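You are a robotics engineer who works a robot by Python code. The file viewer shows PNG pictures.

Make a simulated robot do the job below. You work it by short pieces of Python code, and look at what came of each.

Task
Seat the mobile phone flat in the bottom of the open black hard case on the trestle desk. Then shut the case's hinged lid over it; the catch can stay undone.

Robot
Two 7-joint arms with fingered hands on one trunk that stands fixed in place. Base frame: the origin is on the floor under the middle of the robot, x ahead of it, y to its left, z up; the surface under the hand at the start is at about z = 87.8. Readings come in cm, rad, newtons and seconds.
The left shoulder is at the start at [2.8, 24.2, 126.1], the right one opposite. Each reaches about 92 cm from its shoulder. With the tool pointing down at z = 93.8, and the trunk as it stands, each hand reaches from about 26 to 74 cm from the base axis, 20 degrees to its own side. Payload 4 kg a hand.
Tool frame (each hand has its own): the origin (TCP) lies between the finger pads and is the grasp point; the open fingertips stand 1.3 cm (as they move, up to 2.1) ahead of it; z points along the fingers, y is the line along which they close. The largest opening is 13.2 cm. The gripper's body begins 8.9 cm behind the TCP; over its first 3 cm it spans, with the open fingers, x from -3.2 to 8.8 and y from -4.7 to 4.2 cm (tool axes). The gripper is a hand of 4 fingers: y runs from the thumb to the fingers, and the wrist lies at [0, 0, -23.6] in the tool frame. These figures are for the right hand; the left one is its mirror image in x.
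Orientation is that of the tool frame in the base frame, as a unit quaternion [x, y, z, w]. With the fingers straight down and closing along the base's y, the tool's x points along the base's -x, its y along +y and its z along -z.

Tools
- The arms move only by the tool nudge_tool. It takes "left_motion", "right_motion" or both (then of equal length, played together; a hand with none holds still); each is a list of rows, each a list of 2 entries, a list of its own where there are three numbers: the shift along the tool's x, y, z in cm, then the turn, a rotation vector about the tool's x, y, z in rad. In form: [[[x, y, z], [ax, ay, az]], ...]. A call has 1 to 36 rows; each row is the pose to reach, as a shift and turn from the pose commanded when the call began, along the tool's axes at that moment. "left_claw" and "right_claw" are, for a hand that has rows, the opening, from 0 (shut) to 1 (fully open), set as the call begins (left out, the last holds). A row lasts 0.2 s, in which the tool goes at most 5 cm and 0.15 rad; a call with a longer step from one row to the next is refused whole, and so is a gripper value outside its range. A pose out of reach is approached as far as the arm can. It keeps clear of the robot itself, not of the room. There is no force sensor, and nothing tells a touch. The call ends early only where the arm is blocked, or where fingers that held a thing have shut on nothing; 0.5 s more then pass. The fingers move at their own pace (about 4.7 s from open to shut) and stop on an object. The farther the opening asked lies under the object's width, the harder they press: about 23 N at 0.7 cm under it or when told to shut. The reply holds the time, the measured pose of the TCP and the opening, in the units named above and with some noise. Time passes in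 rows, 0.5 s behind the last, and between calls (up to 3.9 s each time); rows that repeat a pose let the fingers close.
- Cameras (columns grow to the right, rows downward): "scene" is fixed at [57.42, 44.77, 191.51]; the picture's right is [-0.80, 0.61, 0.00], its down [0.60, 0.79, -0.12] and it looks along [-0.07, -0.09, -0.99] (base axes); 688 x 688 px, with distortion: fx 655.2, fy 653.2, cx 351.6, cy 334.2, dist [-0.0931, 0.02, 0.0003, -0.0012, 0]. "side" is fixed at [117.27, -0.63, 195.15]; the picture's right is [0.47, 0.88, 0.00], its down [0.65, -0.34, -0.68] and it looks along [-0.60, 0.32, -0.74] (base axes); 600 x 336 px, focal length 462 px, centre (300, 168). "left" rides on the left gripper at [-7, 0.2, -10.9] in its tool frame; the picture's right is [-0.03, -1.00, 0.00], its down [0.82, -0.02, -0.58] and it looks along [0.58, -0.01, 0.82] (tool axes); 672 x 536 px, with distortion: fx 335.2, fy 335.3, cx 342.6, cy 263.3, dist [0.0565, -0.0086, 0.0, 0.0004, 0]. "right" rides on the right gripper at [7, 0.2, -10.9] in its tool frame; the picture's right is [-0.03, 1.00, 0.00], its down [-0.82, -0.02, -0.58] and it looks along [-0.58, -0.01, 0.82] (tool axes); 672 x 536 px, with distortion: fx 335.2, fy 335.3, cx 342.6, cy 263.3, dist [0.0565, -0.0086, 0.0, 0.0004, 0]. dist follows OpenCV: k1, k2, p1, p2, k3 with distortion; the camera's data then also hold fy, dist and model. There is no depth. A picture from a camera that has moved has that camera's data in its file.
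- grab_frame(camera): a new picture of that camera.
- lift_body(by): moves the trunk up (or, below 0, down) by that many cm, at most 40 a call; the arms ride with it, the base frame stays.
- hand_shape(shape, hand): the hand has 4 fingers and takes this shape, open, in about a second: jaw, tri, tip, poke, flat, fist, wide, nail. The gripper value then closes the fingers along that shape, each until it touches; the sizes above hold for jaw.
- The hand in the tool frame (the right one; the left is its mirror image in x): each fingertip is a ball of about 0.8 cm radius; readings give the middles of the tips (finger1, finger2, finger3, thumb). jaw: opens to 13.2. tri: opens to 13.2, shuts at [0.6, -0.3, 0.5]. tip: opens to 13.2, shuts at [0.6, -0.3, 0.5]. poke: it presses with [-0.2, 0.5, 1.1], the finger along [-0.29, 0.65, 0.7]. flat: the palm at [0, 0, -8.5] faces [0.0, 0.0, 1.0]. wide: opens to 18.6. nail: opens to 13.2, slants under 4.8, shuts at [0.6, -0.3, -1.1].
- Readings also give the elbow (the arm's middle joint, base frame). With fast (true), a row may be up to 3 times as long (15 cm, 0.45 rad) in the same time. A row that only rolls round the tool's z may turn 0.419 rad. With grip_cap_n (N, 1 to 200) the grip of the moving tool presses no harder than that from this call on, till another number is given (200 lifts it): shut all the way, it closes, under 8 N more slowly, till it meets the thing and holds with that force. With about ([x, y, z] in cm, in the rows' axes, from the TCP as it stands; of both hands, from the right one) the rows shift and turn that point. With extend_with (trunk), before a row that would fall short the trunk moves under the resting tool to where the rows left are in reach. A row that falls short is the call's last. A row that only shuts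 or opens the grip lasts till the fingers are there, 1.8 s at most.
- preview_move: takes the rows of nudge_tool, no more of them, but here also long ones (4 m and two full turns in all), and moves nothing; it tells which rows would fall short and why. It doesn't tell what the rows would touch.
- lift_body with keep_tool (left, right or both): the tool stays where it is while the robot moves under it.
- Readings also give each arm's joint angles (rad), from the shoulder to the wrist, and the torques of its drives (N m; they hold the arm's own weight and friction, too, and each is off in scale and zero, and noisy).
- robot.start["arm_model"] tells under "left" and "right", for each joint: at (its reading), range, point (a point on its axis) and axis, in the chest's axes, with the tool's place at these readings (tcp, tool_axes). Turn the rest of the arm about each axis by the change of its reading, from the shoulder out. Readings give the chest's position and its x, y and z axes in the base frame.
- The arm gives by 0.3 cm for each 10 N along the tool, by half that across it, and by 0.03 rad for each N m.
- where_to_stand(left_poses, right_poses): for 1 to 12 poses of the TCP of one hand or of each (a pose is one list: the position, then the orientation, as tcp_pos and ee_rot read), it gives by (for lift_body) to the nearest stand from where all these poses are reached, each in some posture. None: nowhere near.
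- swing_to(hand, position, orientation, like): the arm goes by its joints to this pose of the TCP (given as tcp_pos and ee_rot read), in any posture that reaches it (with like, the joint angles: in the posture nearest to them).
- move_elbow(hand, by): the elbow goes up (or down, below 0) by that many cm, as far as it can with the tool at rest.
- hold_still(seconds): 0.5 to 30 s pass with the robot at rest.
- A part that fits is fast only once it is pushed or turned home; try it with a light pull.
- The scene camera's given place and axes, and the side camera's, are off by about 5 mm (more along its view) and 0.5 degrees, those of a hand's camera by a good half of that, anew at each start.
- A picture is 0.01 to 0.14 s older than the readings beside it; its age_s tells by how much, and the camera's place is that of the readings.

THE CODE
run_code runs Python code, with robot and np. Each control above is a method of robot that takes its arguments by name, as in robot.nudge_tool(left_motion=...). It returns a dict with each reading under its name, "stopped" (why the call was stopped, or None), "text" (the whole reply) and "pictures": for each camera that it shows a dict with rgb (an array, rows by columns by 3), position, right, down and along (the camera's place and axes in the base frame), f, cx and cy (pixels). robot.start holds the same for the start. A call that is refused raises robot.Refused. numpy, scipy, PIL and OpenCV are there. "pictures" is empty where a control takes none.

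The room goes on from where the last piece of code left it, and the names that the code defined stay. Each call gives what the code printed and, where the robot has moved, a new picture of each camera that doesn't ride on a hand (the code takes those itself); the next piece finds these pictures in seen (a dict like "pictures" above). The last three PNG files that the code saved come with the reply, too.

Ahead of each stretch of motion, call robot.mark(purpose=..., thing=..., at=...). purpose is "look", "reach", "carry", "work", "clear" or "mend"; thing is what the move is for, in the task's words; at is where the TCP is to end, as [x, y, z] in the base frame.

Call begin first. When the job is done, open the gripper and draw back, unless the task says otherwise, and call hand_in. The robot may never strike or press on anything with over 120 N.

Request:
begin()

```text
The code runs in /workdir/runs/start0.
t: 0.0
left_tcp_pos: [32.05, 40.03, 115.1]
left_ee_rot: [0.001, 1.0, 0.0, 0.0]
left_opening: 13.19
left_shape: jaw
left_fingertips: [[-1.81, 7.41, 0.5], [1.84, 7.36, 0.48], [1.82, -7.39, 0.55], [-1.81, -7.48, 0.5]]
left_joint angles: [0.935, 1.426, -0.415, 2.229, -1.328, 2.012, -0.768]
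left_joint torques: [7.32, 8.0, 6.71, -1.17, -0.03, 0.01, 0.01]
left_elbow: [9.54, 59.07, 124.5]
right_tcp_pos: [51.15, 2.81, 120.0]
right_ee_rot: [0.001, 1.0, 0.0, 0.0]
right_opening: 13.2
right_shape: jaw
right_fingertips: [[1.77, 7.42, 0.54], [-1.75, 7.39, 0.47], [-1.86, -7.4, 0.45], [1.77, -7.48, 0.46]]
right_joint angles: [1.677, 0.07, -1.14, 1.292, 1.52, -2.011, -0.342]
right_joint torques: [22.41, 0.77, 7.27, 2.5, -0.14, -0.23, 0.01]
right_elbow: [38.16, -24.06, 130.03]
trunk travel left (down, up): [-48.7, 26.8]
chest position: [0.88, -0.11, 126.01]
chest axes: [[0.9995, -0.0002, -0.0329], [0.0002, 1.0, -0.0001], [0.0329, 0.0001, 0.9995]]
at 0 s; pictures: scene, side
```

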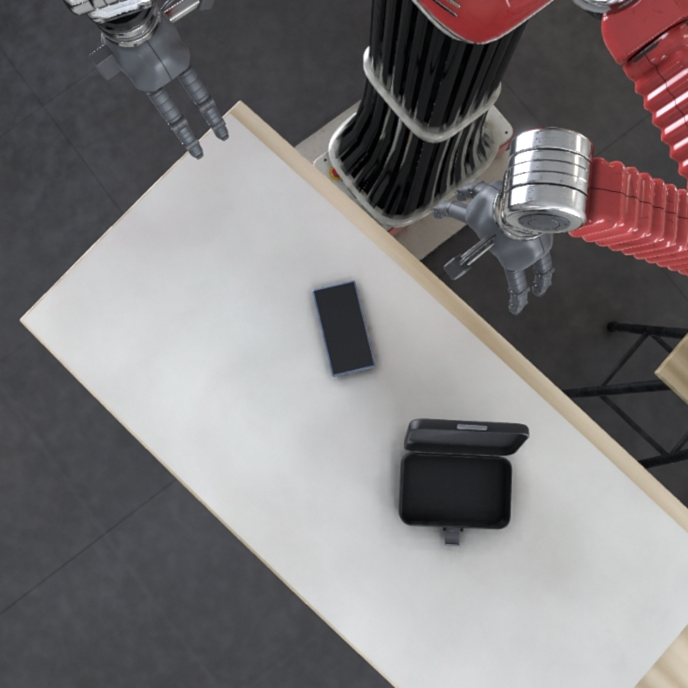

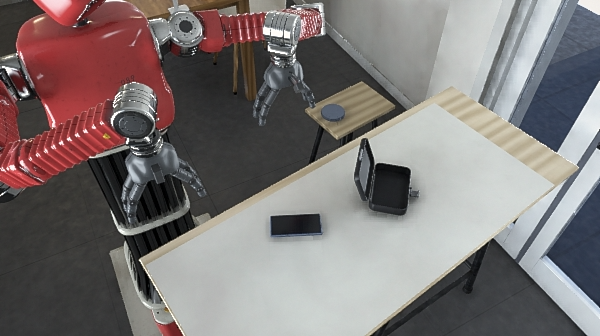

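```python
import numpy as np, cv2
from PIL import Image
print(robot.start.keys())
print(robot.start['arm_model'])
P={}
for c in ['scene','side','left','right']:
    r=robot.grab_frame(camera=c)
    print(c, {k:v for k,v in r['pictures'][c].items() if k!='rgb'})
    P[c]=r['pictures'][c]
def crop(p,x0,y0,x1,y1,s,name,gam=1.0):
    im=p['rgb'][y0:y1,x0:x1]
    im=(255*(im/255.)**gam).astype(np.uint8)
    im=cv2.resize(im,None,fx=s,fy=s,interpolation=cv2.INTER_CUBIC)
    Image.fromarray(im).save(name)
Image.fromarray(np.hstack([P['left']['rgb'],P['right']['rgb']])).save('hands.png')
crop(P['scene'],290,260,550,560,4,'sc.png',0.6)
crop(P['side'],250,120,450,260,6,'si.png',0.6)
print(r['text'])
```

```text
dict_keys(['stopped', 'text', 't', 'left_tcp_pos', 'left_ee_rot', 'left_opening', 'left_shape', 'left_fingertips', 'left_joint angles', 'left_joint torques', 'left_elbow', 'right_tcp_pos', 'right_ee_rot', 'right_opening', 'right_shape', 'right_fingertips', 'right_joint angles', 'right_joint torques', 'right_elbow', 'trunk travel left (down, up)', 'chest position', 'chest axes', 'pictures', 'arm_model'])
{'left': {'at': [0.93497, 1.42663, -0.41539, 2.22966, -1.3275, 2.01167, -0.76725], 'range': [[-1.15192, 2.96706], [-0.40143, 2.56563], [-2.56563, 2.56563], [0.03491, 2.51327], [-2.86234, 2.86234], [-2.00713, 2.00713], [-3.00197, 3.00197]], 'point': [[1.9, 17.03, 0.15], [1.9, 24.23, 0.15], [3.13, 34.73, -0.75], [8.65, 59.05, -1.32], [16.97, 54.54, 4.09], [30.56, 40.08, 14.01], [30.75, 40.08, 8.52]], 'axis': [[0.0, -1.0, -0.0001], [0.5933, 0.0, 0.805], [-0.1156, -0.9896, 0.0851], [0.4895, -0.1313, -0.862], [-0.6126, 0.6517, -0.4472], [0.7201, 0.6934, 0.0239], [-0.033, -0.0001, 0.9995]], 'slides': [False, False, False, False, False, False, False], 'tcp': [31.34, 40.08, -9.61],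 'tool_axes': [[-0.9995, 0.001, -0.033], [0.001, 1.0, 0.0002], [0.033, 0.0001, -0.9995]]}, 'right': {'at': [1.67674, 0.06912, -1.13918, 1.29189, 1.52053, -2.01062, -0.34278], 'range': [[-1.15192, 2.96706], [-0.40143, 2.56563], [-2.56563, 2.56563], [0.03491, 2.51327], [-2.86234, 2.86234], [-2.00713, 2.00713], [-3.00197, 3.00197]], 'point': [[1.9, -17.05, 0.15], [1.9, -24.25, 0.15], [12.42, -24.98, 1.27], [37.03, -23.89, 5.21], [42.99, -15.97, 9.71], [49.43, 2.95, 19.38], [49.61, 2.95, 13.89]], 'axis': [[0.0, -1.0, -0.0001], [0.1065, 0.0001, -0.9943], [0.9919, -0.069, 0.1062], [-0.1254, -0.4174, 0.9], [0.2902, 0.8521, 0.4356], [0.9412, -0.3363, 0.031], [0.0329, 0.0001, -0.9995]], 'slides': [False, False, False, False, False, False, False], 'tcp': [50.2, 2.95, -4.24], 'tool_axes': [[-0.9995, 0.0002, -0.0329], [0.0002, 1.0, 0.0001], [0.0329, 0.0001, -0.9995]]}}
scene {'position': array([ 57.42,  44.77, 191.51]), 'right': array([-0.796 ,  0.6053,  0.    ]), 'down': array([ 0.6012,  0.7906, -0.1159]), 'along': array([-0.0701, -0.0922, -0.9933]), 'f': 655.2, 'cx': 351.6, 'cy': 334.2, 'fy': 653.2, 'dist': array([-0.0931,  0.02  ,  0.0003, -0.0012,  0.    ]), 'model': 'radial', 'age_s': 0.048}
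side {'position': array([117.27,  -0.63, 195.15]), 'right': array([0.4664, 0.8846, 0.    ]), 'down': array([ 0.6522, -0.3439, -0.6755]), 'along': array([-0.5975,  0.315 , -0.7373]), 'f': 461.6, 'cx': 300.0, 'cy': 168.0, 'age_s': 0.024}
left {'position': array([ 39.12,  40.29, 125.97]), 'right': array([ 0.0231, -0.9997, -0.    ]), 'down': array([-0.8153, -0.0189,  0.5787]), 'along': array([-0.5786, -0.0133, -0.8156]), 'f': 335.2, 'cx': 342.6, 'cy': 263.3, 'fy': 335.3, 'dist': array([ 0.0565, -0.0086,  0.    ,  0.0004,  0.    ]), 'model': 'radial', 'age_s': 0.021}
right {'position': array([ 44.14,   3.13, 130.75]), 'right': array([ 2.590e-02,  9.997e-01, -4.000e-04]), 'down': array([ 0.817 , -0.0208,  0.5763]), 'along': array([ 0.5761, -0.0152, -0.8173]), 'f': 335.2, 'cx': 342.6, 'cy': 263.3, 'fy': 335.3, 'dist': array([ 0.0565, -0.0086,  0.    ,  0.0004,  0.    ]), 'model': 'radial', 'age_s': 0.031}
taken
at 0 s; pictures: hands.png, sc.png, si.png
```

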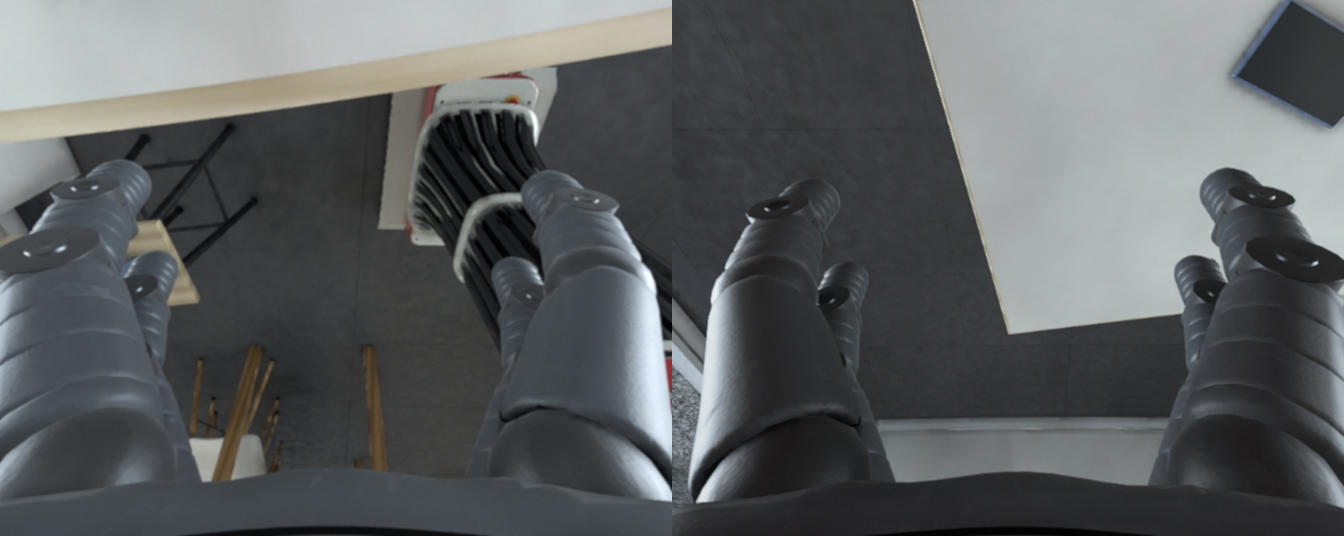

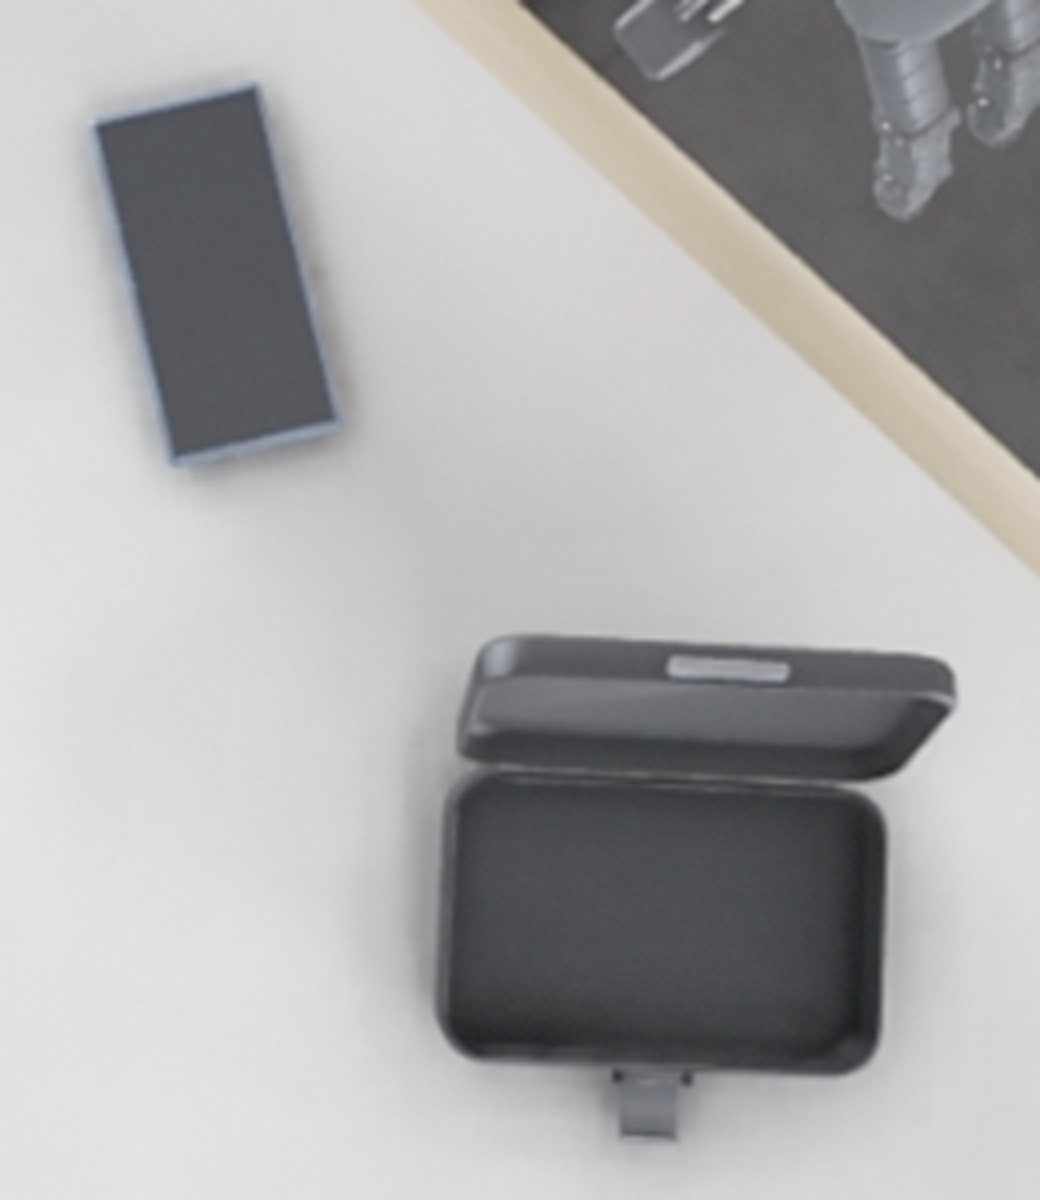

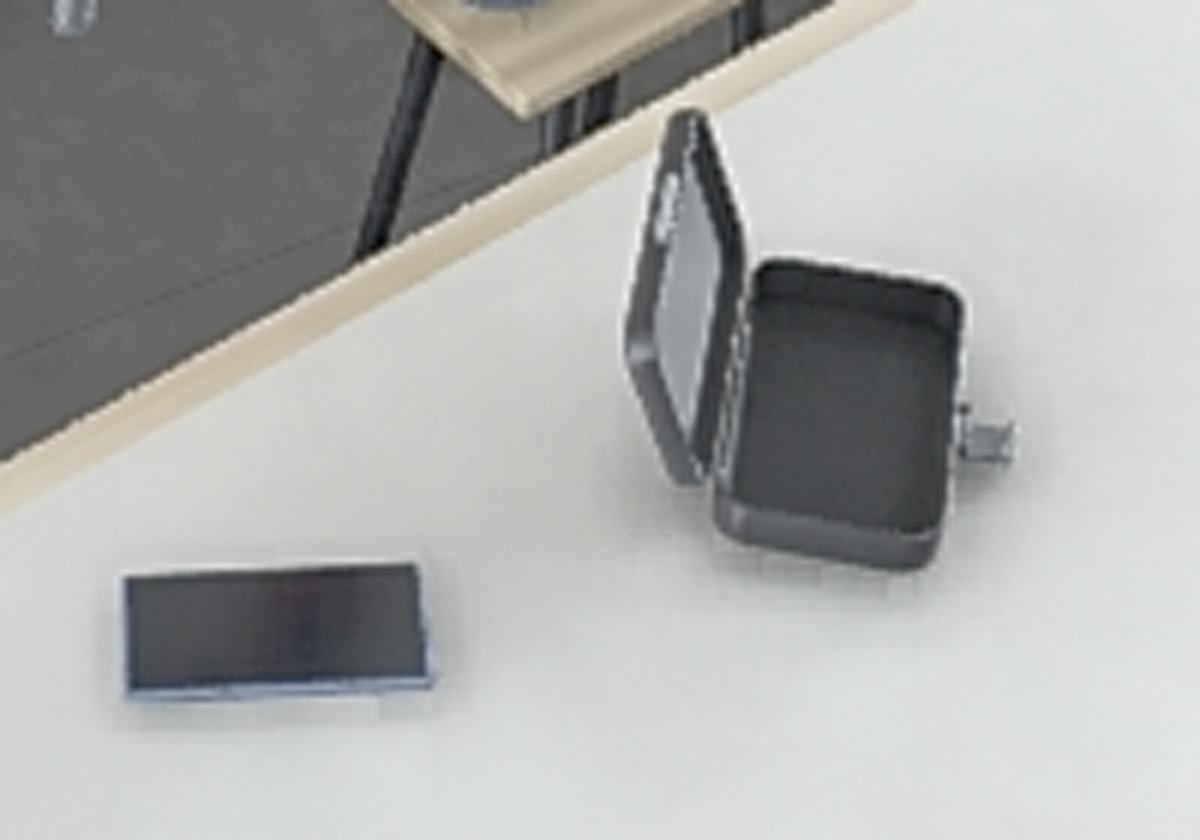

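```python
from scipy.spatial.transform import Rotation as Rot, Slerp
def K(p): return np.array([[p['f'],0,p['cx']],[0,p.get('fy',p['f']),p['cy']],[0,0,1.]])
def D(p): return np.array(p.get('dist',np.zeros(5)),float)
def RC(p):
    M=np.array([p['right'],p['down'],p['along']],float); u,s,v=np.linalg.svd(M); return u@v
def ray(p,uv):
    n=cv2.undistortPoints(np.array([[uv]],float),K(p),D(p))[0,0]
    d=RC(p).T@np.array([n[0],n[1],1]); return np.array(p['position'],float),d/np.linalg.norm(d)
def onz(p,uv,z):
    o,d=ray(p,uv); return o+d*(z-o[2])/d[2]
def proj(p,X):
    X=np.atleast_2d(np.array(X,float)); Xc=(X-p['position'])@RC(p).T
    return cv2.projectPoints(Xc,np.zeros(3),np.zeros(3),K(p),D(p))[0][:,0]
def tri(*obs):
    A=np.zeros((3,3));b=np.zeros(3);rs=[]
    for p,uv in obs:
        o,d=ray(p,uv);M=np.eye(3)-np.outer(d,d);A+=M;b+=M@o;rs.append((o,M))
    X=np.linalg.solve(A,b); return X,[round(float(np.linalg.norm(M@(X-o))),2) for o,M in rs]
def avg(c,n=8):
    fs=[robot.grab_frame(camera=c)['pictures'][c] for _ in range(n)]
    p=dict(fs[-1]); p['rgb']=np.mean([f['rgb'] for f in fs],0).round().astype(np.uint8); return p
np.set_printoptions(precision=2,suppress=True)
for c in P: P[c]=avg(c)
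sc=lambda x,y:(290+(x+.5)/4-.5,260+(y+.5)/4-.5)
si=lambda x,y:(250+(x+.5)/6-.5,120+(y+.5)/6-.5)
S,Q=P['scene'],P['side']
print('phone')
for a,b in [((92,121),(124,692)),((260,84),(122,574)),((340,424),(419,561)),((171,463),(431,680))]:
    print(tri((S,sc(*a)),(Q,si(*b))), onz(S,sc(*a),88.7), onz(Q,si(*b),88.7))
print('table corner',tri((S,(20,320)),(P['right'],(337,333))))
print('table corner',tri((S,(240,101)),(Q,(139,259))))
print('ph',tri((S,sc(92,121)),(P['right'],(1335-672,127))), tri((S,sc(260,84)),(P['right'],(1233-672,76))),tri((S,sc(92,121)),(P['right'],(1233-672,76))))
print('catch',tri((S,sc(648,1137)),(Q,si(1015,440))))
print('keeper',tri((S,sc(728,668)),(Q,si(668,207))))
crop(S,385,405,545,555,7,'sc.png',0.5)
crop(Q,345,130,430,225,11,'si.png',0.5)
```

```text
phone
(array([50.66, 25.78, 90.34]), [0.39, 0.39]) [50.79 25.79 88.7 ] [49.34 25.9  88.7 ]
(array([44.5 , 28.57, 90.17]), [0.38, 0.38]) [44.55 28.64 88.7 ] [43.2 28.7 88.7]
(array([50.24, 41.22, 90.17]), [0.27, 0.27]) [50.3  41.38 88.7 ] [49.13 41.6  88.7 ]
(array([56.35, 38.44, 90.1 ]), [0.3, 0.3]) [56.51 38.59 88.7 ] [55.35 38.72 88.7 ]
table corner (array([91.95,  0.41, 86.41]), [0.52, 0.52])
table corner (array([40.9 , -7.68, 89.24]), [0.55, 0.55])
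ph (array([ 51.8 ,  28.19, 101.96]), [0.17, 0.17]) (array([47.19, 27.65, 88.4 ]), [2.84, 2.84]) (array([50.27, 26.02, 89.15]), [0.57, 0.57])
catch (array([57.63, 70.  , 90.84]), [0.02, 0.02])
keeper (array([ 45.87,  56.27, 102.97]), [0.07, 0.07])
at 0 s; pictures: sc.png, si.png
```

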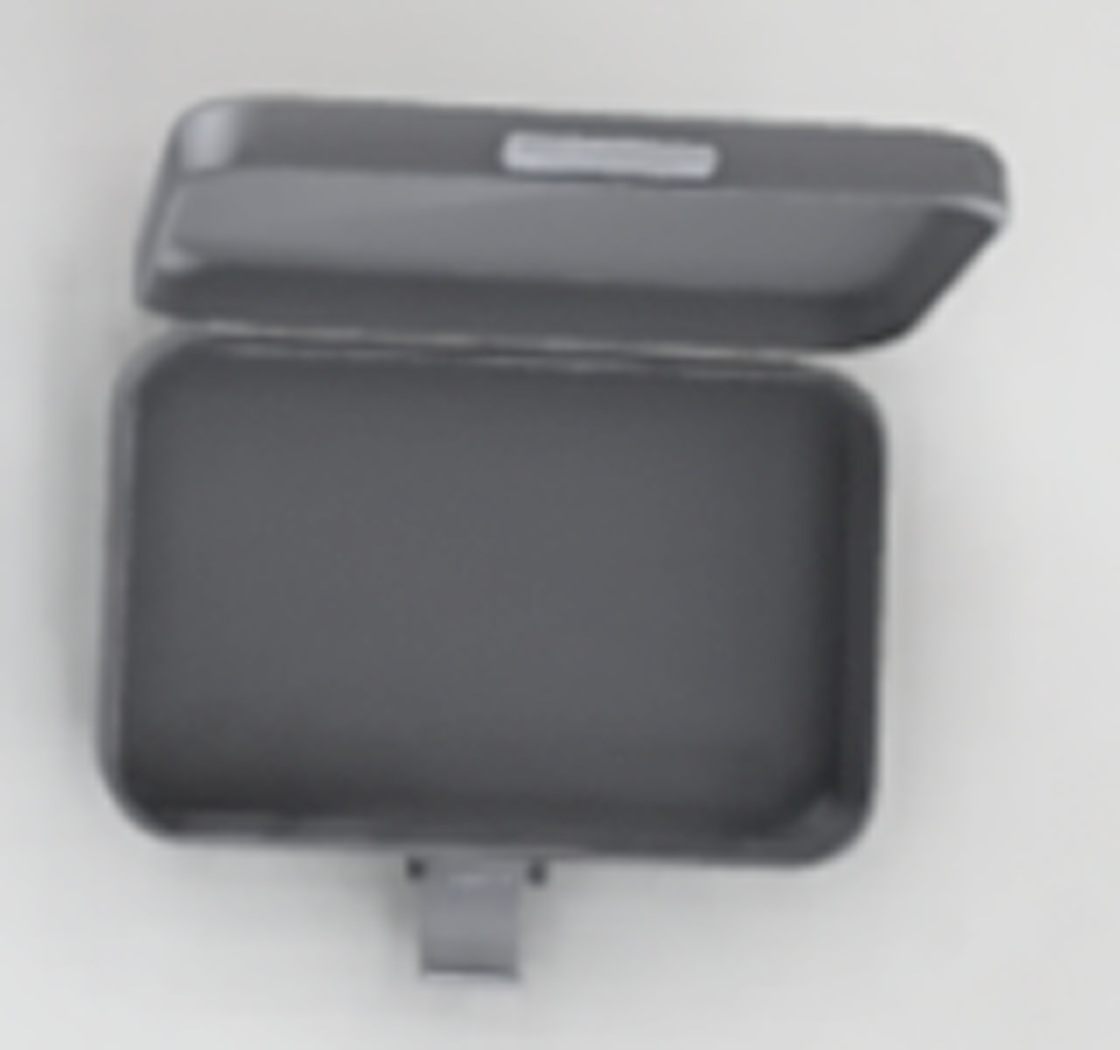

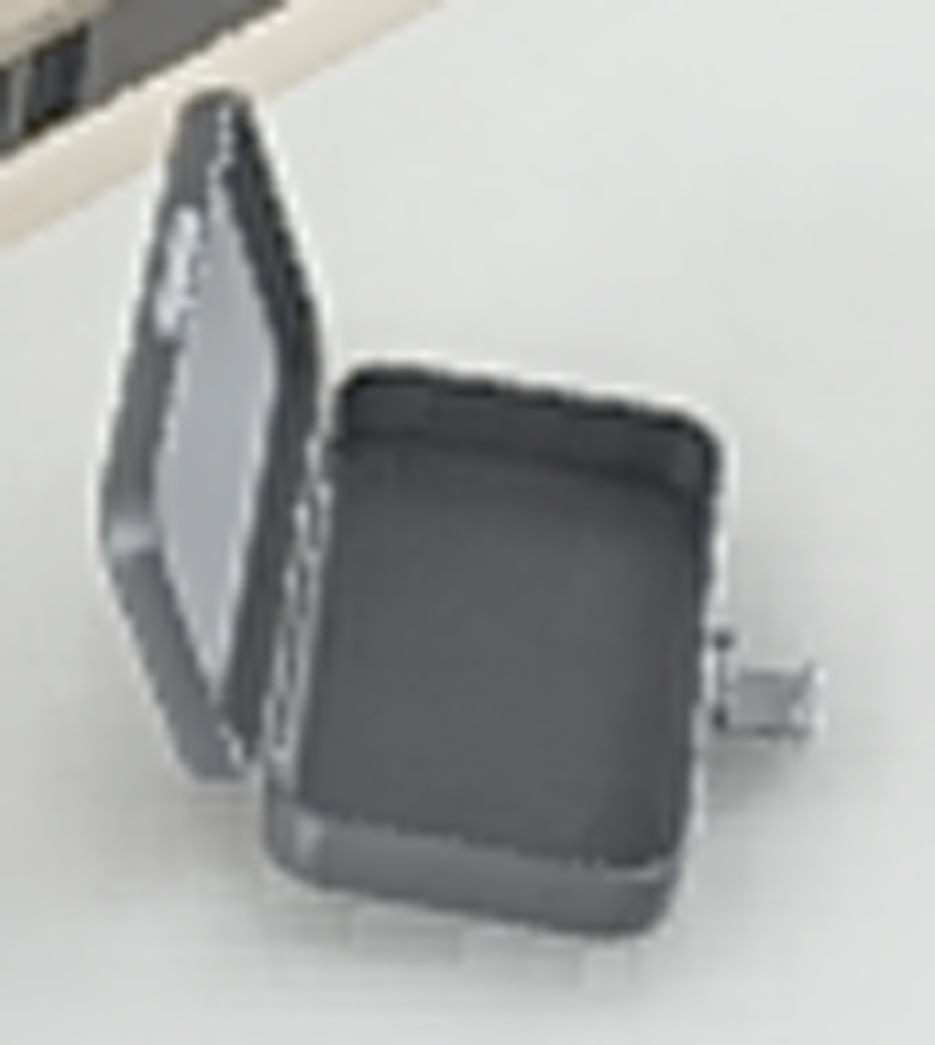

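```python
sc2=lambda x,y:(385+(x+.5)/7-.5,405+(y+.5)/7-.5)
si2=lambda x,y:(345+(x+.5)/11-.5,130+(y+.5)/11-.5)
for z in [90.8,91.3,92,92.8]:
    c=[onz(S,sc2(*u),z) for u in [(120,330),(890,366),(874,872),(105,836)]]
    d=[onz(Q,si2(*u),z) for u in [(258,800),(340,355),(728,420),(680,885)]]
    print(z,np.array(c)[:,:2].ravel(),[round(np.linalg.norm(c[i]-c[i-1]),2) for i in range(4)],np.mean(c,0))
    print('   ',np.array(d)[:,:2].ravel(),[round(np.linalg.norm(d[i]-d[i-1]),2) for i in range(4)],np.mean(d,0))
print(np.degrees(np.arctan2(*(c[0]-c[1])[[1,0]])),np.degrees(np.arctan2(*(c[3]-c[2])[[1,0]])),np.degrees(np.arctan2(*(c[3]-c[0])[[1,0]])))
for z in [101.5,102.5]:
  print('lid top', [onz(S,sc2(*u),z) for u in [(260,168),(930,197),(260,97),(930,130)]])
# wall height
a=onz(Q,si2(500,845),92.5)
for h in [2.5,3,3.5,4]:
    u=proj(Q,a-[0,0,h])[0];print(h,(u-[345,130]+.5)*11)
a=onz(Q,si2(520,388),92.5)
for h in [2.5,3,3.5,4]:
    u=proj(Q,a-[0,0,h])[0];print(h,(u-[345,130]+.5)*11)
crop(P['right'],540,0,672,140,7,'r.png',0.7)
```

```text
90.8 [55.16 54.4  42.28 65.3  49.31 73.67 62.04 62.83] [np.float64(10.88), np.float64(16.88), np.float64(10.93), np.float64(16.72)] [52.2  64.05 90.8 ]
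    [53.61 55.   41.33 65.89 48.45 74.05 61.   63.06] [np.float64(10.94), np.float64(16.42), np.float64(10.83), np.float64(16.69)] [51.1 64.5 90.8]
91.3 [55.18 54.36 42.35 65.2  49.35 73.52 62.02 62.74] [np.float64(10.82), np.float64(16.79), np.float64(10.87), np.float64(16.64)] [52.23 63.95 91.3 ]
    [53.92 54.73 41.69 65.57 48.78 73.69 61.27 62.76] [np.float64(10.89), np.float64(16.34), np.float64(10.78), np.float64(16.61)] [51.41 64.19 91.3 ]
92 [55.19 54.29 42.46 65.06 49.41 73.32 61.99 62.61] [np.float64(10.75), np.float64(16.68), np.float64(10.8), np.float64(16.52)] [52.26 63.82 92.  ]
    [54.34 54.36 42.2  65.12 49.24 73.19 61.65 62.33] [np.float64(10.81), np.float64(16.23), np.float64(10.71), np.float64(16.5)] [51.86 63.75 92.  ]
92.8 [55.21 54.21 42.58 64.9  49.47 73.09 61.95 62.47] [np.float64(10.66), np.float64(16.54), np.float64(10.71), np.float64(16.39)] [52.3  63.67 92.8 ]
    [54.83 53.93 42.78 64.61 49.76 72.62 62.08 61.84] [np.float64(10.73), np.float64(16.1), np.float64(10.63), np.float64(16.37)] [52.36 63.25 92.8 ]
-40.228407156957296 -40.40856766038491 50.75733303465645
lid top [array([ 51.32,  52.56, 101.5 ]), array([ 41.22,  61.03, 101.5 ]), array([ 50.47,  51.46, 101.5 ]), array([ 40.4 ,  60.01, 101.5 ])]
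lid top [array([ 51.39,  52.47, 102.5 ]), array([ 41.4 ,  60.85, 102.5 ]), array([ 50.55,  51.39, 102.5 ]), array([ 40.59,  59.84, 102.5 ])]
2.5 [486.59 904.93]
3 [483.86 916.61]
3.5 [481.14 928.23]
4 [478.43 939.79]
2.5 [507.39 449.37]
3 [504.8  461.35]
3.5 [502.23 473.27]
4 [499.68 485.13]
at 0 s; pictures: r.png
```

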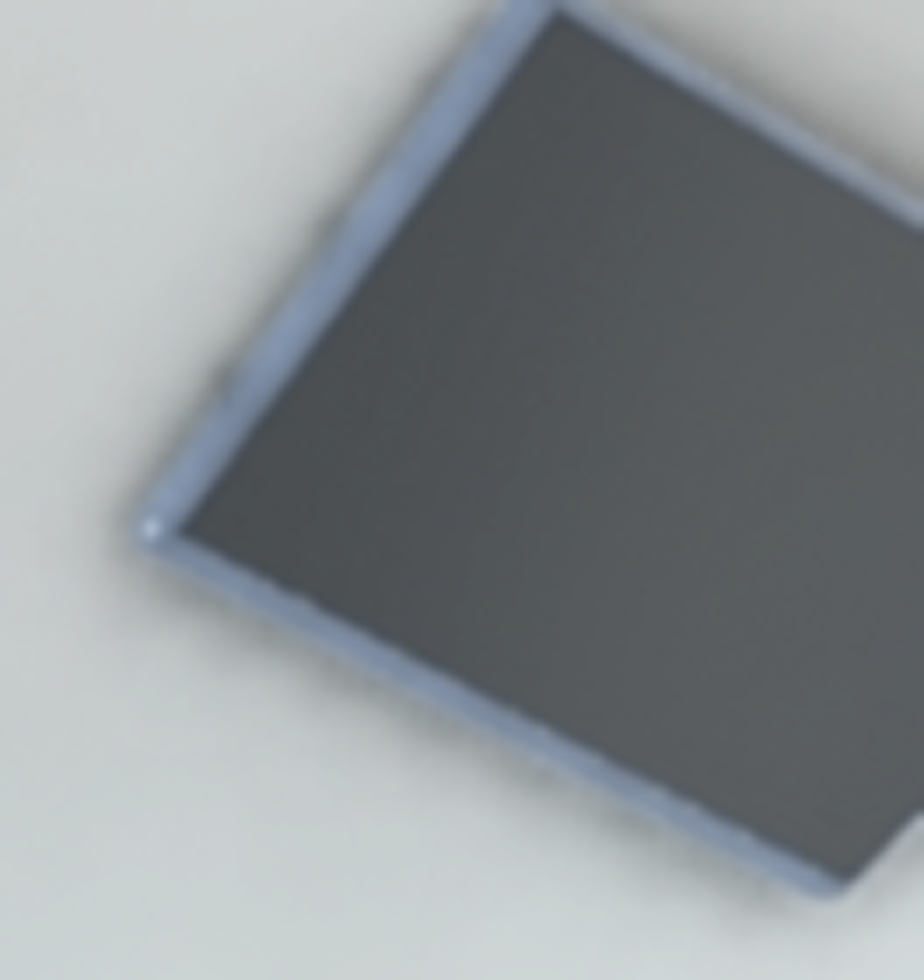

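```python
def Rdown(yaw):
    a=np.radians(yaw); y=np.array([np.cos(a),np.sin(a),0]); z=np.array([0,0,-1.]); return Rot.from_matrix(np.column_stack([np.cross(y,z),y,z]))
cmd=[np.array(robot.start['left_tcp_pos'],float),Rot.from_quat(robot.start['left_ee_rot'])]
def torows(poses):
    return [[list(map(float,cmd[1].inv().apply(np.array(p)-cmd[0]))),list(map(float,(cmd[1].inv()*R).as_rotvec()))] for p,R in poses]
def show(r):
    for k in ['stopped','t','left_tcp_pos','left_ee_rot','left_opening','left_fingertips','left_joint angles','left_joint torques','left_elbow','chest position']: print(k,r.get(k))
    R=Rot.from_quat(r['left_ee_rot']).as_matrix(); print('yaw',np.degrees(np.arctan2(R[1,1],R[0,1])).round(2),'z',R[:,2].round(4).tolist(),'cmd',cmd[0])
def go(poses,claw=None,**kw):
    a=dict(left_motion=torows(poses),**kw)
    if claw is not None: a['left_claw']=float(claw)
    r=robot.nudge_tool(**a)
    cmd[0]=np.array(poses[-1][0],float);cmd[1]=poses[-1][1]
    show(r); return r
ease=lambda t:t*t*(3-2*t)
def line(p,R,n):
    s=Slerp([0,1],Rot.concatenate([cmd[1],R]))
    return [(cmd[0]+(np.array(p)-cmd[0])*ease(i/n),s(ease(i/n))) for i in range(1,n+1)]
way=[([50.4,33.6,99],155.7),([50.4,33.6,89.3],155.7),([50.4,33.6,108],165),([52.2,64,108],229.8),([52.2,64,89.8],229.8),([52.2,64,106],229.8),([47,58,105],229.8),([47,58,100],229.8),([57,69.5,94],229.8)]
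print(robot.preview_move(left_motion=torows([(p,Rdown(y)) for p,y in way]))['text'])
# finger tips in the hand camera
L=P['left']; im=L['rgb'].copy(); im=cv2.resize(im,None,fx=2,fy=2,interpolation=cv2.INTER_CUBIC)
for t in [[-1.8,7.4,.5],[1.8,7.4,.5],[1.8,-7.4,.5],[-1.8,-7.4,.5]]:
    X=cmd[0]+cmd[1].apply(t); d=X-L['position']; d/=np.linalg.norm(d); a=np.cross(d,[0,0,1]);a/=np.linalg.norm(a);b=np.cross(d,a)
    c=proj(L,[X+.8*(a*np.cos(q)+b*np.sin(q)) for q in np.linspace(0,6.28,30)])
    cv2.polylines(im,[((c+.5)*2).astype(np.int32)],True,(255,0,0),1)
Image.fromarray(im).save('l.png')
```

```text
left hand would fall short: row 9 (row 9: the arm is stretched; short by 3.0 cm and 0.0 rad; no clear posture reaches the last pose from here; it does with the tool turned by [0.401, -0.332, 0.0] rad about the base axes; with extend_with the robot looks for a place from which the rows are in reach)
left fingertips at the last pose, as now bent (base frame): [[50.7, 65.1, 93.7], [53.5, 62.8, 93.7], [63.0, 74.1, 93.7], [60.3, 76.4, 93.7]]
at 0 s; pictures: scene, side, l.png
```

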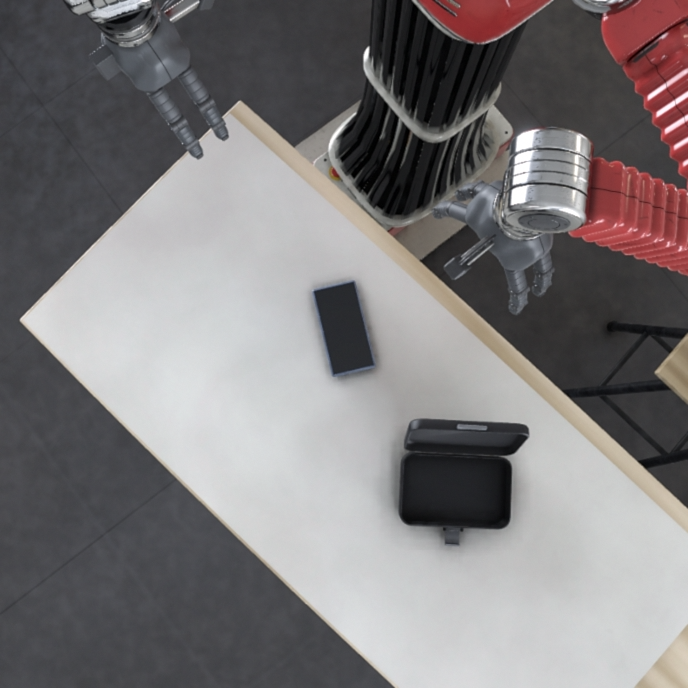

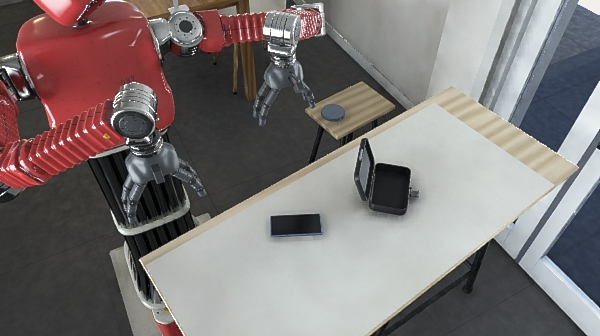

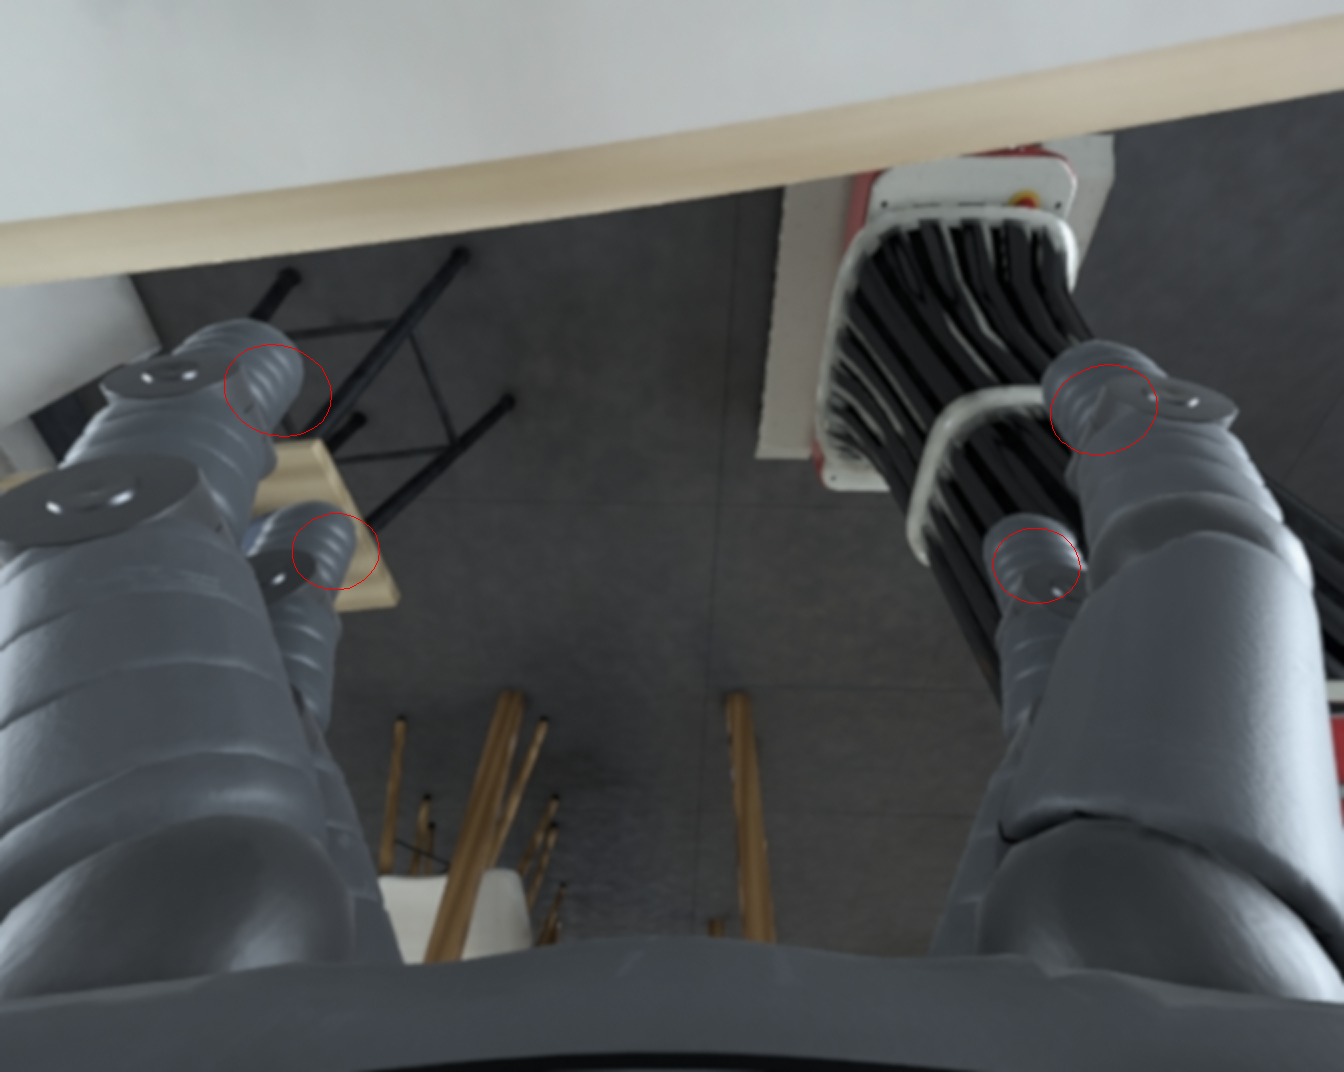

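```python
robot.mark(purpose='reach',thing='mobile phone',at=[50.4,33.6,89.3])
p0=cmd[0].copy();p1=np.array([50.4,33.6,97.]);c=np.array([50.4,33.6,107.])
s=Slerp([0,1],Rot.concatenate([cmd[1],Rdown(155.7)]));n=14
poses=[]
for i in range(1,n+1):
    t=ease(i/n);poses.append(((1-t)**2*p0+2*t*(1-t)*c+t*t*p1,s(t)))
r=go(poses,claw=0.68); r1=r
L1=avg('left'); crop(L1,0,0,672,536,2,'l.png',0.8)
print({k:v for k,v in L1.items() if k!='rgb'})
```

```text
stopped None
t 3.9
left_tcp_pos [50.24, 33.58, 97.22]
left_ee_rot [-0.542, 0.84, -0.001, 0.0]
left_opening 8.93
left_fingertips [[-1.85, 5.32, 0.47], [1.8, 5.33, 0.47], [1.83, -5.37, 0.43], [-1.82, -5.26, 0.46]]
left_joint angles [1.154, 0.981, -1.105, 1.744, -1.798, 1.691, 0.269]
left_joint torques [14.86, 4.39, 8.43, 1.49, 0.01, 0.08, 0.0]
left_elbow [23.58, 52.14, 117.89]
chest position [0.89, -0.11, 125.99]
yaw 155.66 z [0.0011, -0.0017, -1.0] cmd [50.4 33.6 97. ]
{'position': array([ 53.03,  40.03, 108.06]), 'right': array([ 0.92, -0.39,  0.  ]), 'down': array([-0.32, -0.75,  0.58]), 'along': array([-0.22, -0.53, -0.82]), 'f': 335.2, 'cx': 342.6, 'cy': 263.3, 'fy': 335.3, 'dist': array([ 0.06, -0.01,  0.  ,  0.  ,  0.  ]), 'model': 'radial', 'age_s': 0.02}
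at 4 s; pictures: scene, side, l.png
```

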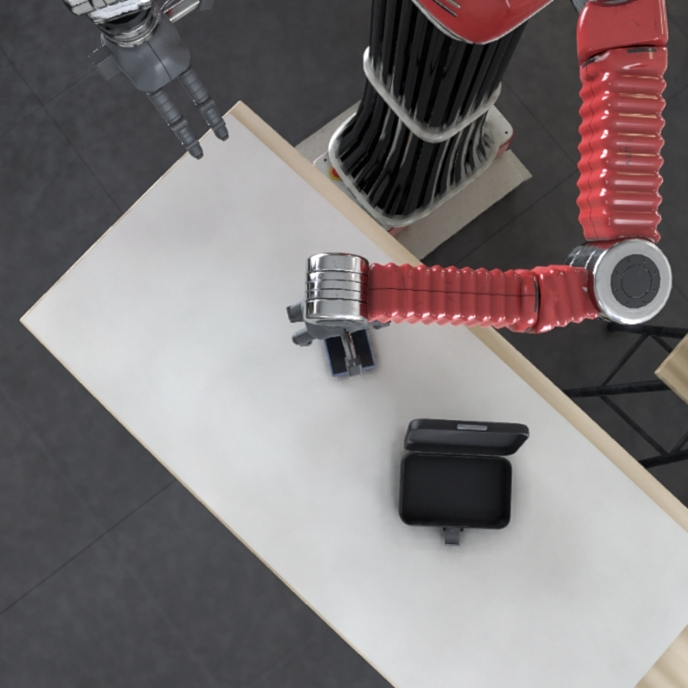

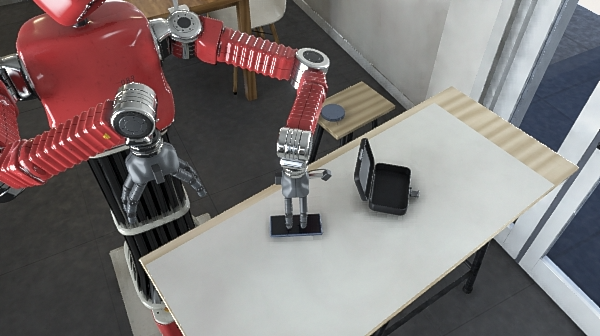

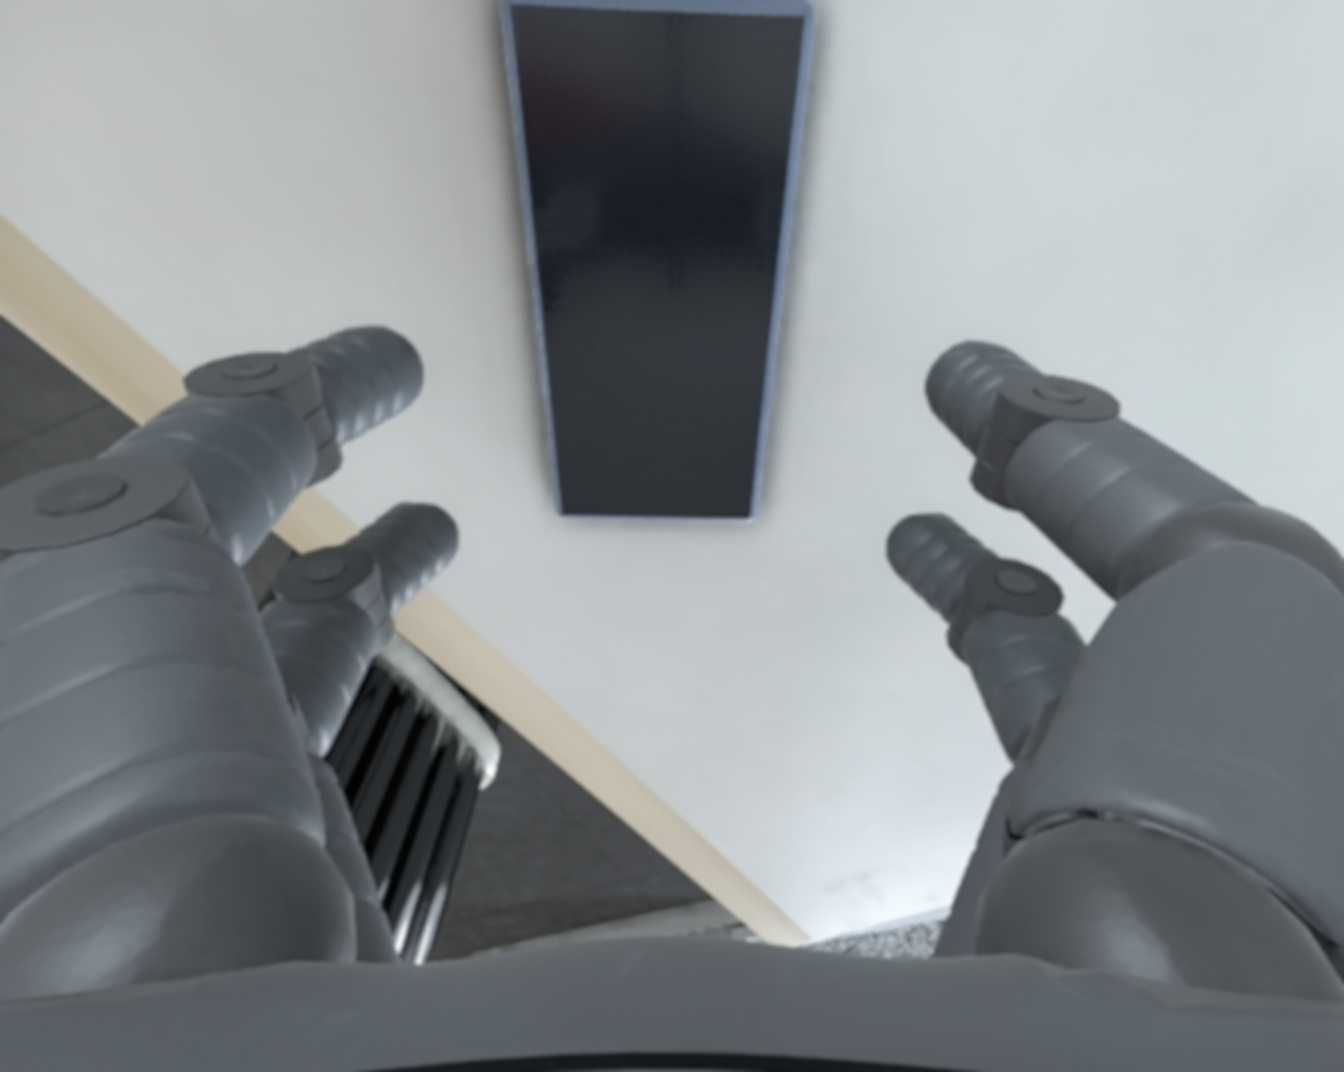

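```python
from scipy.optimize import least_squares
h2=lambda x,y:((x+.5)/2-.5,(y+.5)/2-.5)
# camera in tool frame
def camtool(p,r):
    R=Rot.from_quat(r['left_ee_rot']); q=dict(p)
    q['position']=R.inv().apply(p['position']-np.array(r['left_tcp_pos']))
    for k in ['right','down','along']: q[k]=R.inv().apply(p[k])
    return q
T0=camtool(P['left'],robot.start); T1=camtool(L1,r1)
for T in (T0,T1): print([np.round(T[k],4).tolist() for k in ['position','right','down','along']])
tips=np.array([[-1.8,5.3,.48],[1.8,5.3,.48],[-1.8,-5.3,.48],[1.8,-5.3,.48],[-1.8,7.4,.5],[1.8,7.4,.5],[-1.8,-7.4,.5],[1.8,-7.4,.5]])
uv=np.array([h2(*u) for u in [(372,373),(420,539),(974,386),(924,550),(248,366),(311,538),(1096,387),(1026,552)]])
def mod(x):
    q=dict(T0);q['position']=T0['position']+x[:3]
    for k in ['right','down','along']: q[k]=Rot.from_rotvec(x[3:]).apply(T0[k])
    return q
o=least_squares(lambda x:np.r_[(proj(mod(x),tips)-uv).ravel()/1.0,x[:3]/.3,x[3:]/.005],np.zeros(6))
print(o.x.round(4).tolist(),o.fun); TC=mod(o.x)
for u,x in [((252,372),-2.65),((1057,394),-2.65),((323,569),.95),((1016,582),.95),((185,380),-2.65),((1120,404),-2.65),((82,495),-2.8)]:
    oo,d=ray(TC,h2(*u)); print('joint',oo+d*(x-oo[0])/d[0])
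def fix(p):
    # corrected camera in base frame
    Rb=RC(p).T@RC(T0); t=p['position']-Rb@T0['position']; q=dict(p)
    q['position']=t+Rb@TC['position']
    for k in ['right','down','along']: q[k]=Rb@TC[k]
    q['tcp']=t;q['R']=Rb
    return q
F1=fix(L1);print(F1['tcp'])
scr=[(512,4),(805,16),(751,516),(562,513)]
out=[(503,4),(814,16),(757,522),(556,520)]
for z in [88.2,88.7,89.2]:
  for nm,cs in (('screen',scr),('out',out)):
    c=np.array([onz(F1,h2(*u),z) for u in cs]);print(z,nm,c[:,:2].ravel(),[round(float(np.linalg.norm(c[i]-c[i-1])),2) for i in range(4)],c.mean(0),np.degrees(np.arctan2(*((c[0]+c[1]-c[2]-c[3])[[1,0]]))))
crop(S,305,272,385,385,10,'sc.png',0.8)
```

```text
[[-7.0695, 0.2741, -10.87], [-0.0251, -0.9997, 0.0], [0.8153, -0.0205, -0.5787], [0.5786, -0.0145, 0.8156]]
[[-7.0148, 0.0977, -10.8478], [-0.029, -0.9996, 0.0003], [0.8157, -0.0239, -0.578], [0.5777, -0.0166, 0.8161]]
[0.4486, -0.3113, 0.0893, 0.0012, 0.0001, -0.0006] [ 0.43 -0.08 -1.78 -0.19  0.14  0.67  1.03 -0.62  0.03  1.    0.35 -0.97
 -0.76  0.72  0.74 -0.84  1.5  -1.04  0.3   0.24  0.03 -0.13]
joint [-2.65  5.97 -1.62]
joint [-2.65 -5.47 -1.7 ]
joint [ 0.95  6.04 -1.59]
joint [ 0.95 -6.07 -1.58]
joint [-2.65  6.66 -1.97]
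joint [-2.65 -6.19 -2.02]
joint [-2.8   5.75 -5.06]
[50.41 33.46 97.19]
88.2 screen [49.74 41.54 55.86 38.77 50.11 26.06 43.95 28.78] [14.01, 6.71, 13.95, 6.73] [49.92 33.79 88.2 ] 65.6306173747509
88.2 out [49.55 41.62 56.05 38.69 50.22 25.73 43.61 28.6 ] [14.31, 7.12, 14.21, 7.21] [49.86 33.66 88.2 ] 65.62731628797555
88.7 screen [49.83 41.49 55.79 38.79 50.19 26.4  44.18 29.05] [13.66, 6.54, 13.6, 6.56] [50.   33.93 88.7 ] 65.63061737475086
88.7 out [49.65 41.56 55.97 38.71 50.3  26.08 43.85 28.87] [13.95, 6.94, 13.85, 7.03] [49.94 33.81 88.7 ] 65.62731628797552
89.2 screen [49.92 41.44 55.72 38.81 50.27 26.74 44.42 29.32] [13.3, 6.37, 13.25, 6.39] [50.08 34.08 89.2 ] 65.63061737475088
89.2 out [49.74 41.51 55.9  38.73 50.37 26.43 44.09 29.15] [13.59, 6.76, 13.49, 6.85] [50.02 33.95 89.2 ] 65.62731628797552
at 4 s; pictures: sc.png
```

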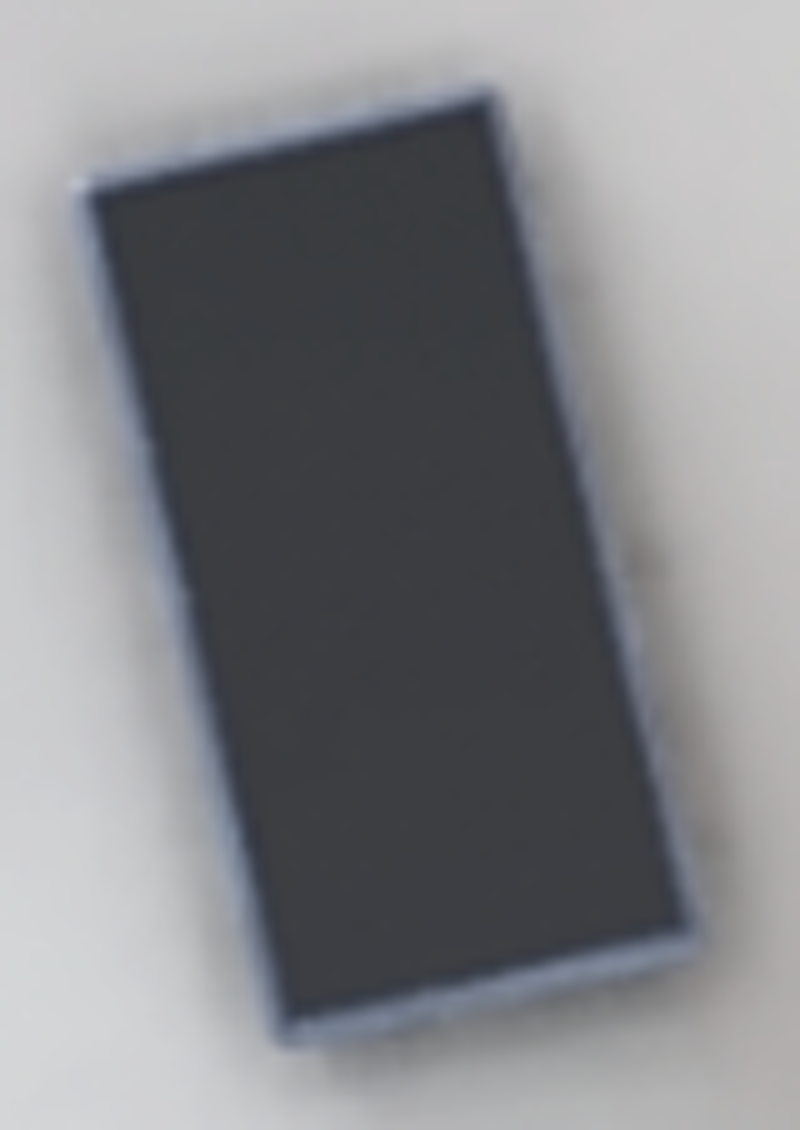

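```python
sc3=lambda x,y:(305+(x+.5)/10-.5,272+(y+.5)/10-.5)
c=np.array([onz(S,sc3(*u),88.7) for u in [(691,931),(286,1025),(90,196),(489,102)]])
print(c[:,:2].ravel(),[round(float(np.linalg.norm(c[i]-c[i-1])),2) for i in range(4)],c.mean(0))
for i in range(6):
    g=robot.grab_frame(camera='left'); print(fix(g['pictures']['left'])['tcp'],g.get('left_tcp_pos'),g.get('t'))
print(g.keys())
# desk edge seen from two left-camera poses -> desk height
F0=fix(P['left'])
for z in [87.3,87.8,88.3]:
    for nm,e0,e1 in [('edge',[(0,287),(1343,88)],[(0,315),(757,938)]),('mat',[(0,224),(1343,13)],[(0,214),(806,938)])]:
        a,b=[onz(F0,h2(*u),z) for u in e0]; d=(b-a)/np.linalg.norm(b-a); n=np.cross(d,[0,0,1])
        print(z,nm,[round(float((onz(F1,h2(*u),z)-a)@n),2) for u in e1])
```

```text
[50.33 41.17 56.29 38.5  50.79 26.04 44.81 28.67] [13.66, 6.53, 13.61, 6.54] [50.55 33.6  88.7 ]
[50.41 33.46 97.19] None None
[50.41 33.46 97.19] None None
[50.41 33.46 97.19] None None
[50.41 33.46 97.19] None None
[50.41 33.46 97.19] None None
[50.41 33.46 97.19] None None
dict_keys(['stopped', 'text', 'taken', 'pictures'])
87.3 edge [0.25, 0.15]
87.3 mat [0.33, 0.37]
87.8 edge [-0.17, -0.27]
87.8 mat [-0.06, -0.02]
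88.3 edge [-0.6, -0.69]
88.3 mat [-0.45, -0.41]
at 4 s; pictures: none, as the robot has not moved
```

```python
G=np.array([51.67,37.66,89.02])
robot.mark(purpose='reach',thing='mobile phone',at=list(map(float,G)))
def bez(ctrl,R,n,e=ease):
    pts=[cmd[0].copy()]+[np.array(c,float) for c in ctrl]; s=Slerp([0,1],Rot.concatenate([cmd[1],R])); out=[]
    for i in range(1,n+1):
        t=min(1,e(i/n)); q=pts
        while len(q)>1: q=[(1-t)*a+t*b for a,b in zip(q[:-1],q[1:])]
        out.append((q[0],s(t)))
    return out
r2=go(bez([G+[0,0,4],G],Rdown(155.65),9),claw=0.62)
L2=avg('left'); F2=fix(L2); print(F2['tcp']); crop(L2,0,0,672,536,2,'l.png',0.8)
```

```text
stopped None
t 6.1
left_tcp_pos [51.59, 37.68, 89.29]
left_ee_rot [-0.542, 0.84, 0.0, 0.0]
left_opening 8.14
left_fingertips [[-1.75, 4.84, 0.44], [1.89, 4.91, 0.42], [1.75, -4.96, 0.5], [-1.73, -4.97, 0.51]]
left_joint angles [1.044, 0.983, -1.143, 1.585, -1.869, 1.524, 0.12]
left_joint torques [14.46, 5.08, 7.59, 1.56, 0.07, 0.09, 0.06]
left_elbow [22.07, 52.01, 115.26]
chest position [0.9, -0.12, 125.99]
yaw 155.66 z [0.0, 0.0, -1.0] cmd [51.67 37.66 89.02]
[51.67 37.46 89.2 ]
at 6 s; pictures: scene, side, l.png
```

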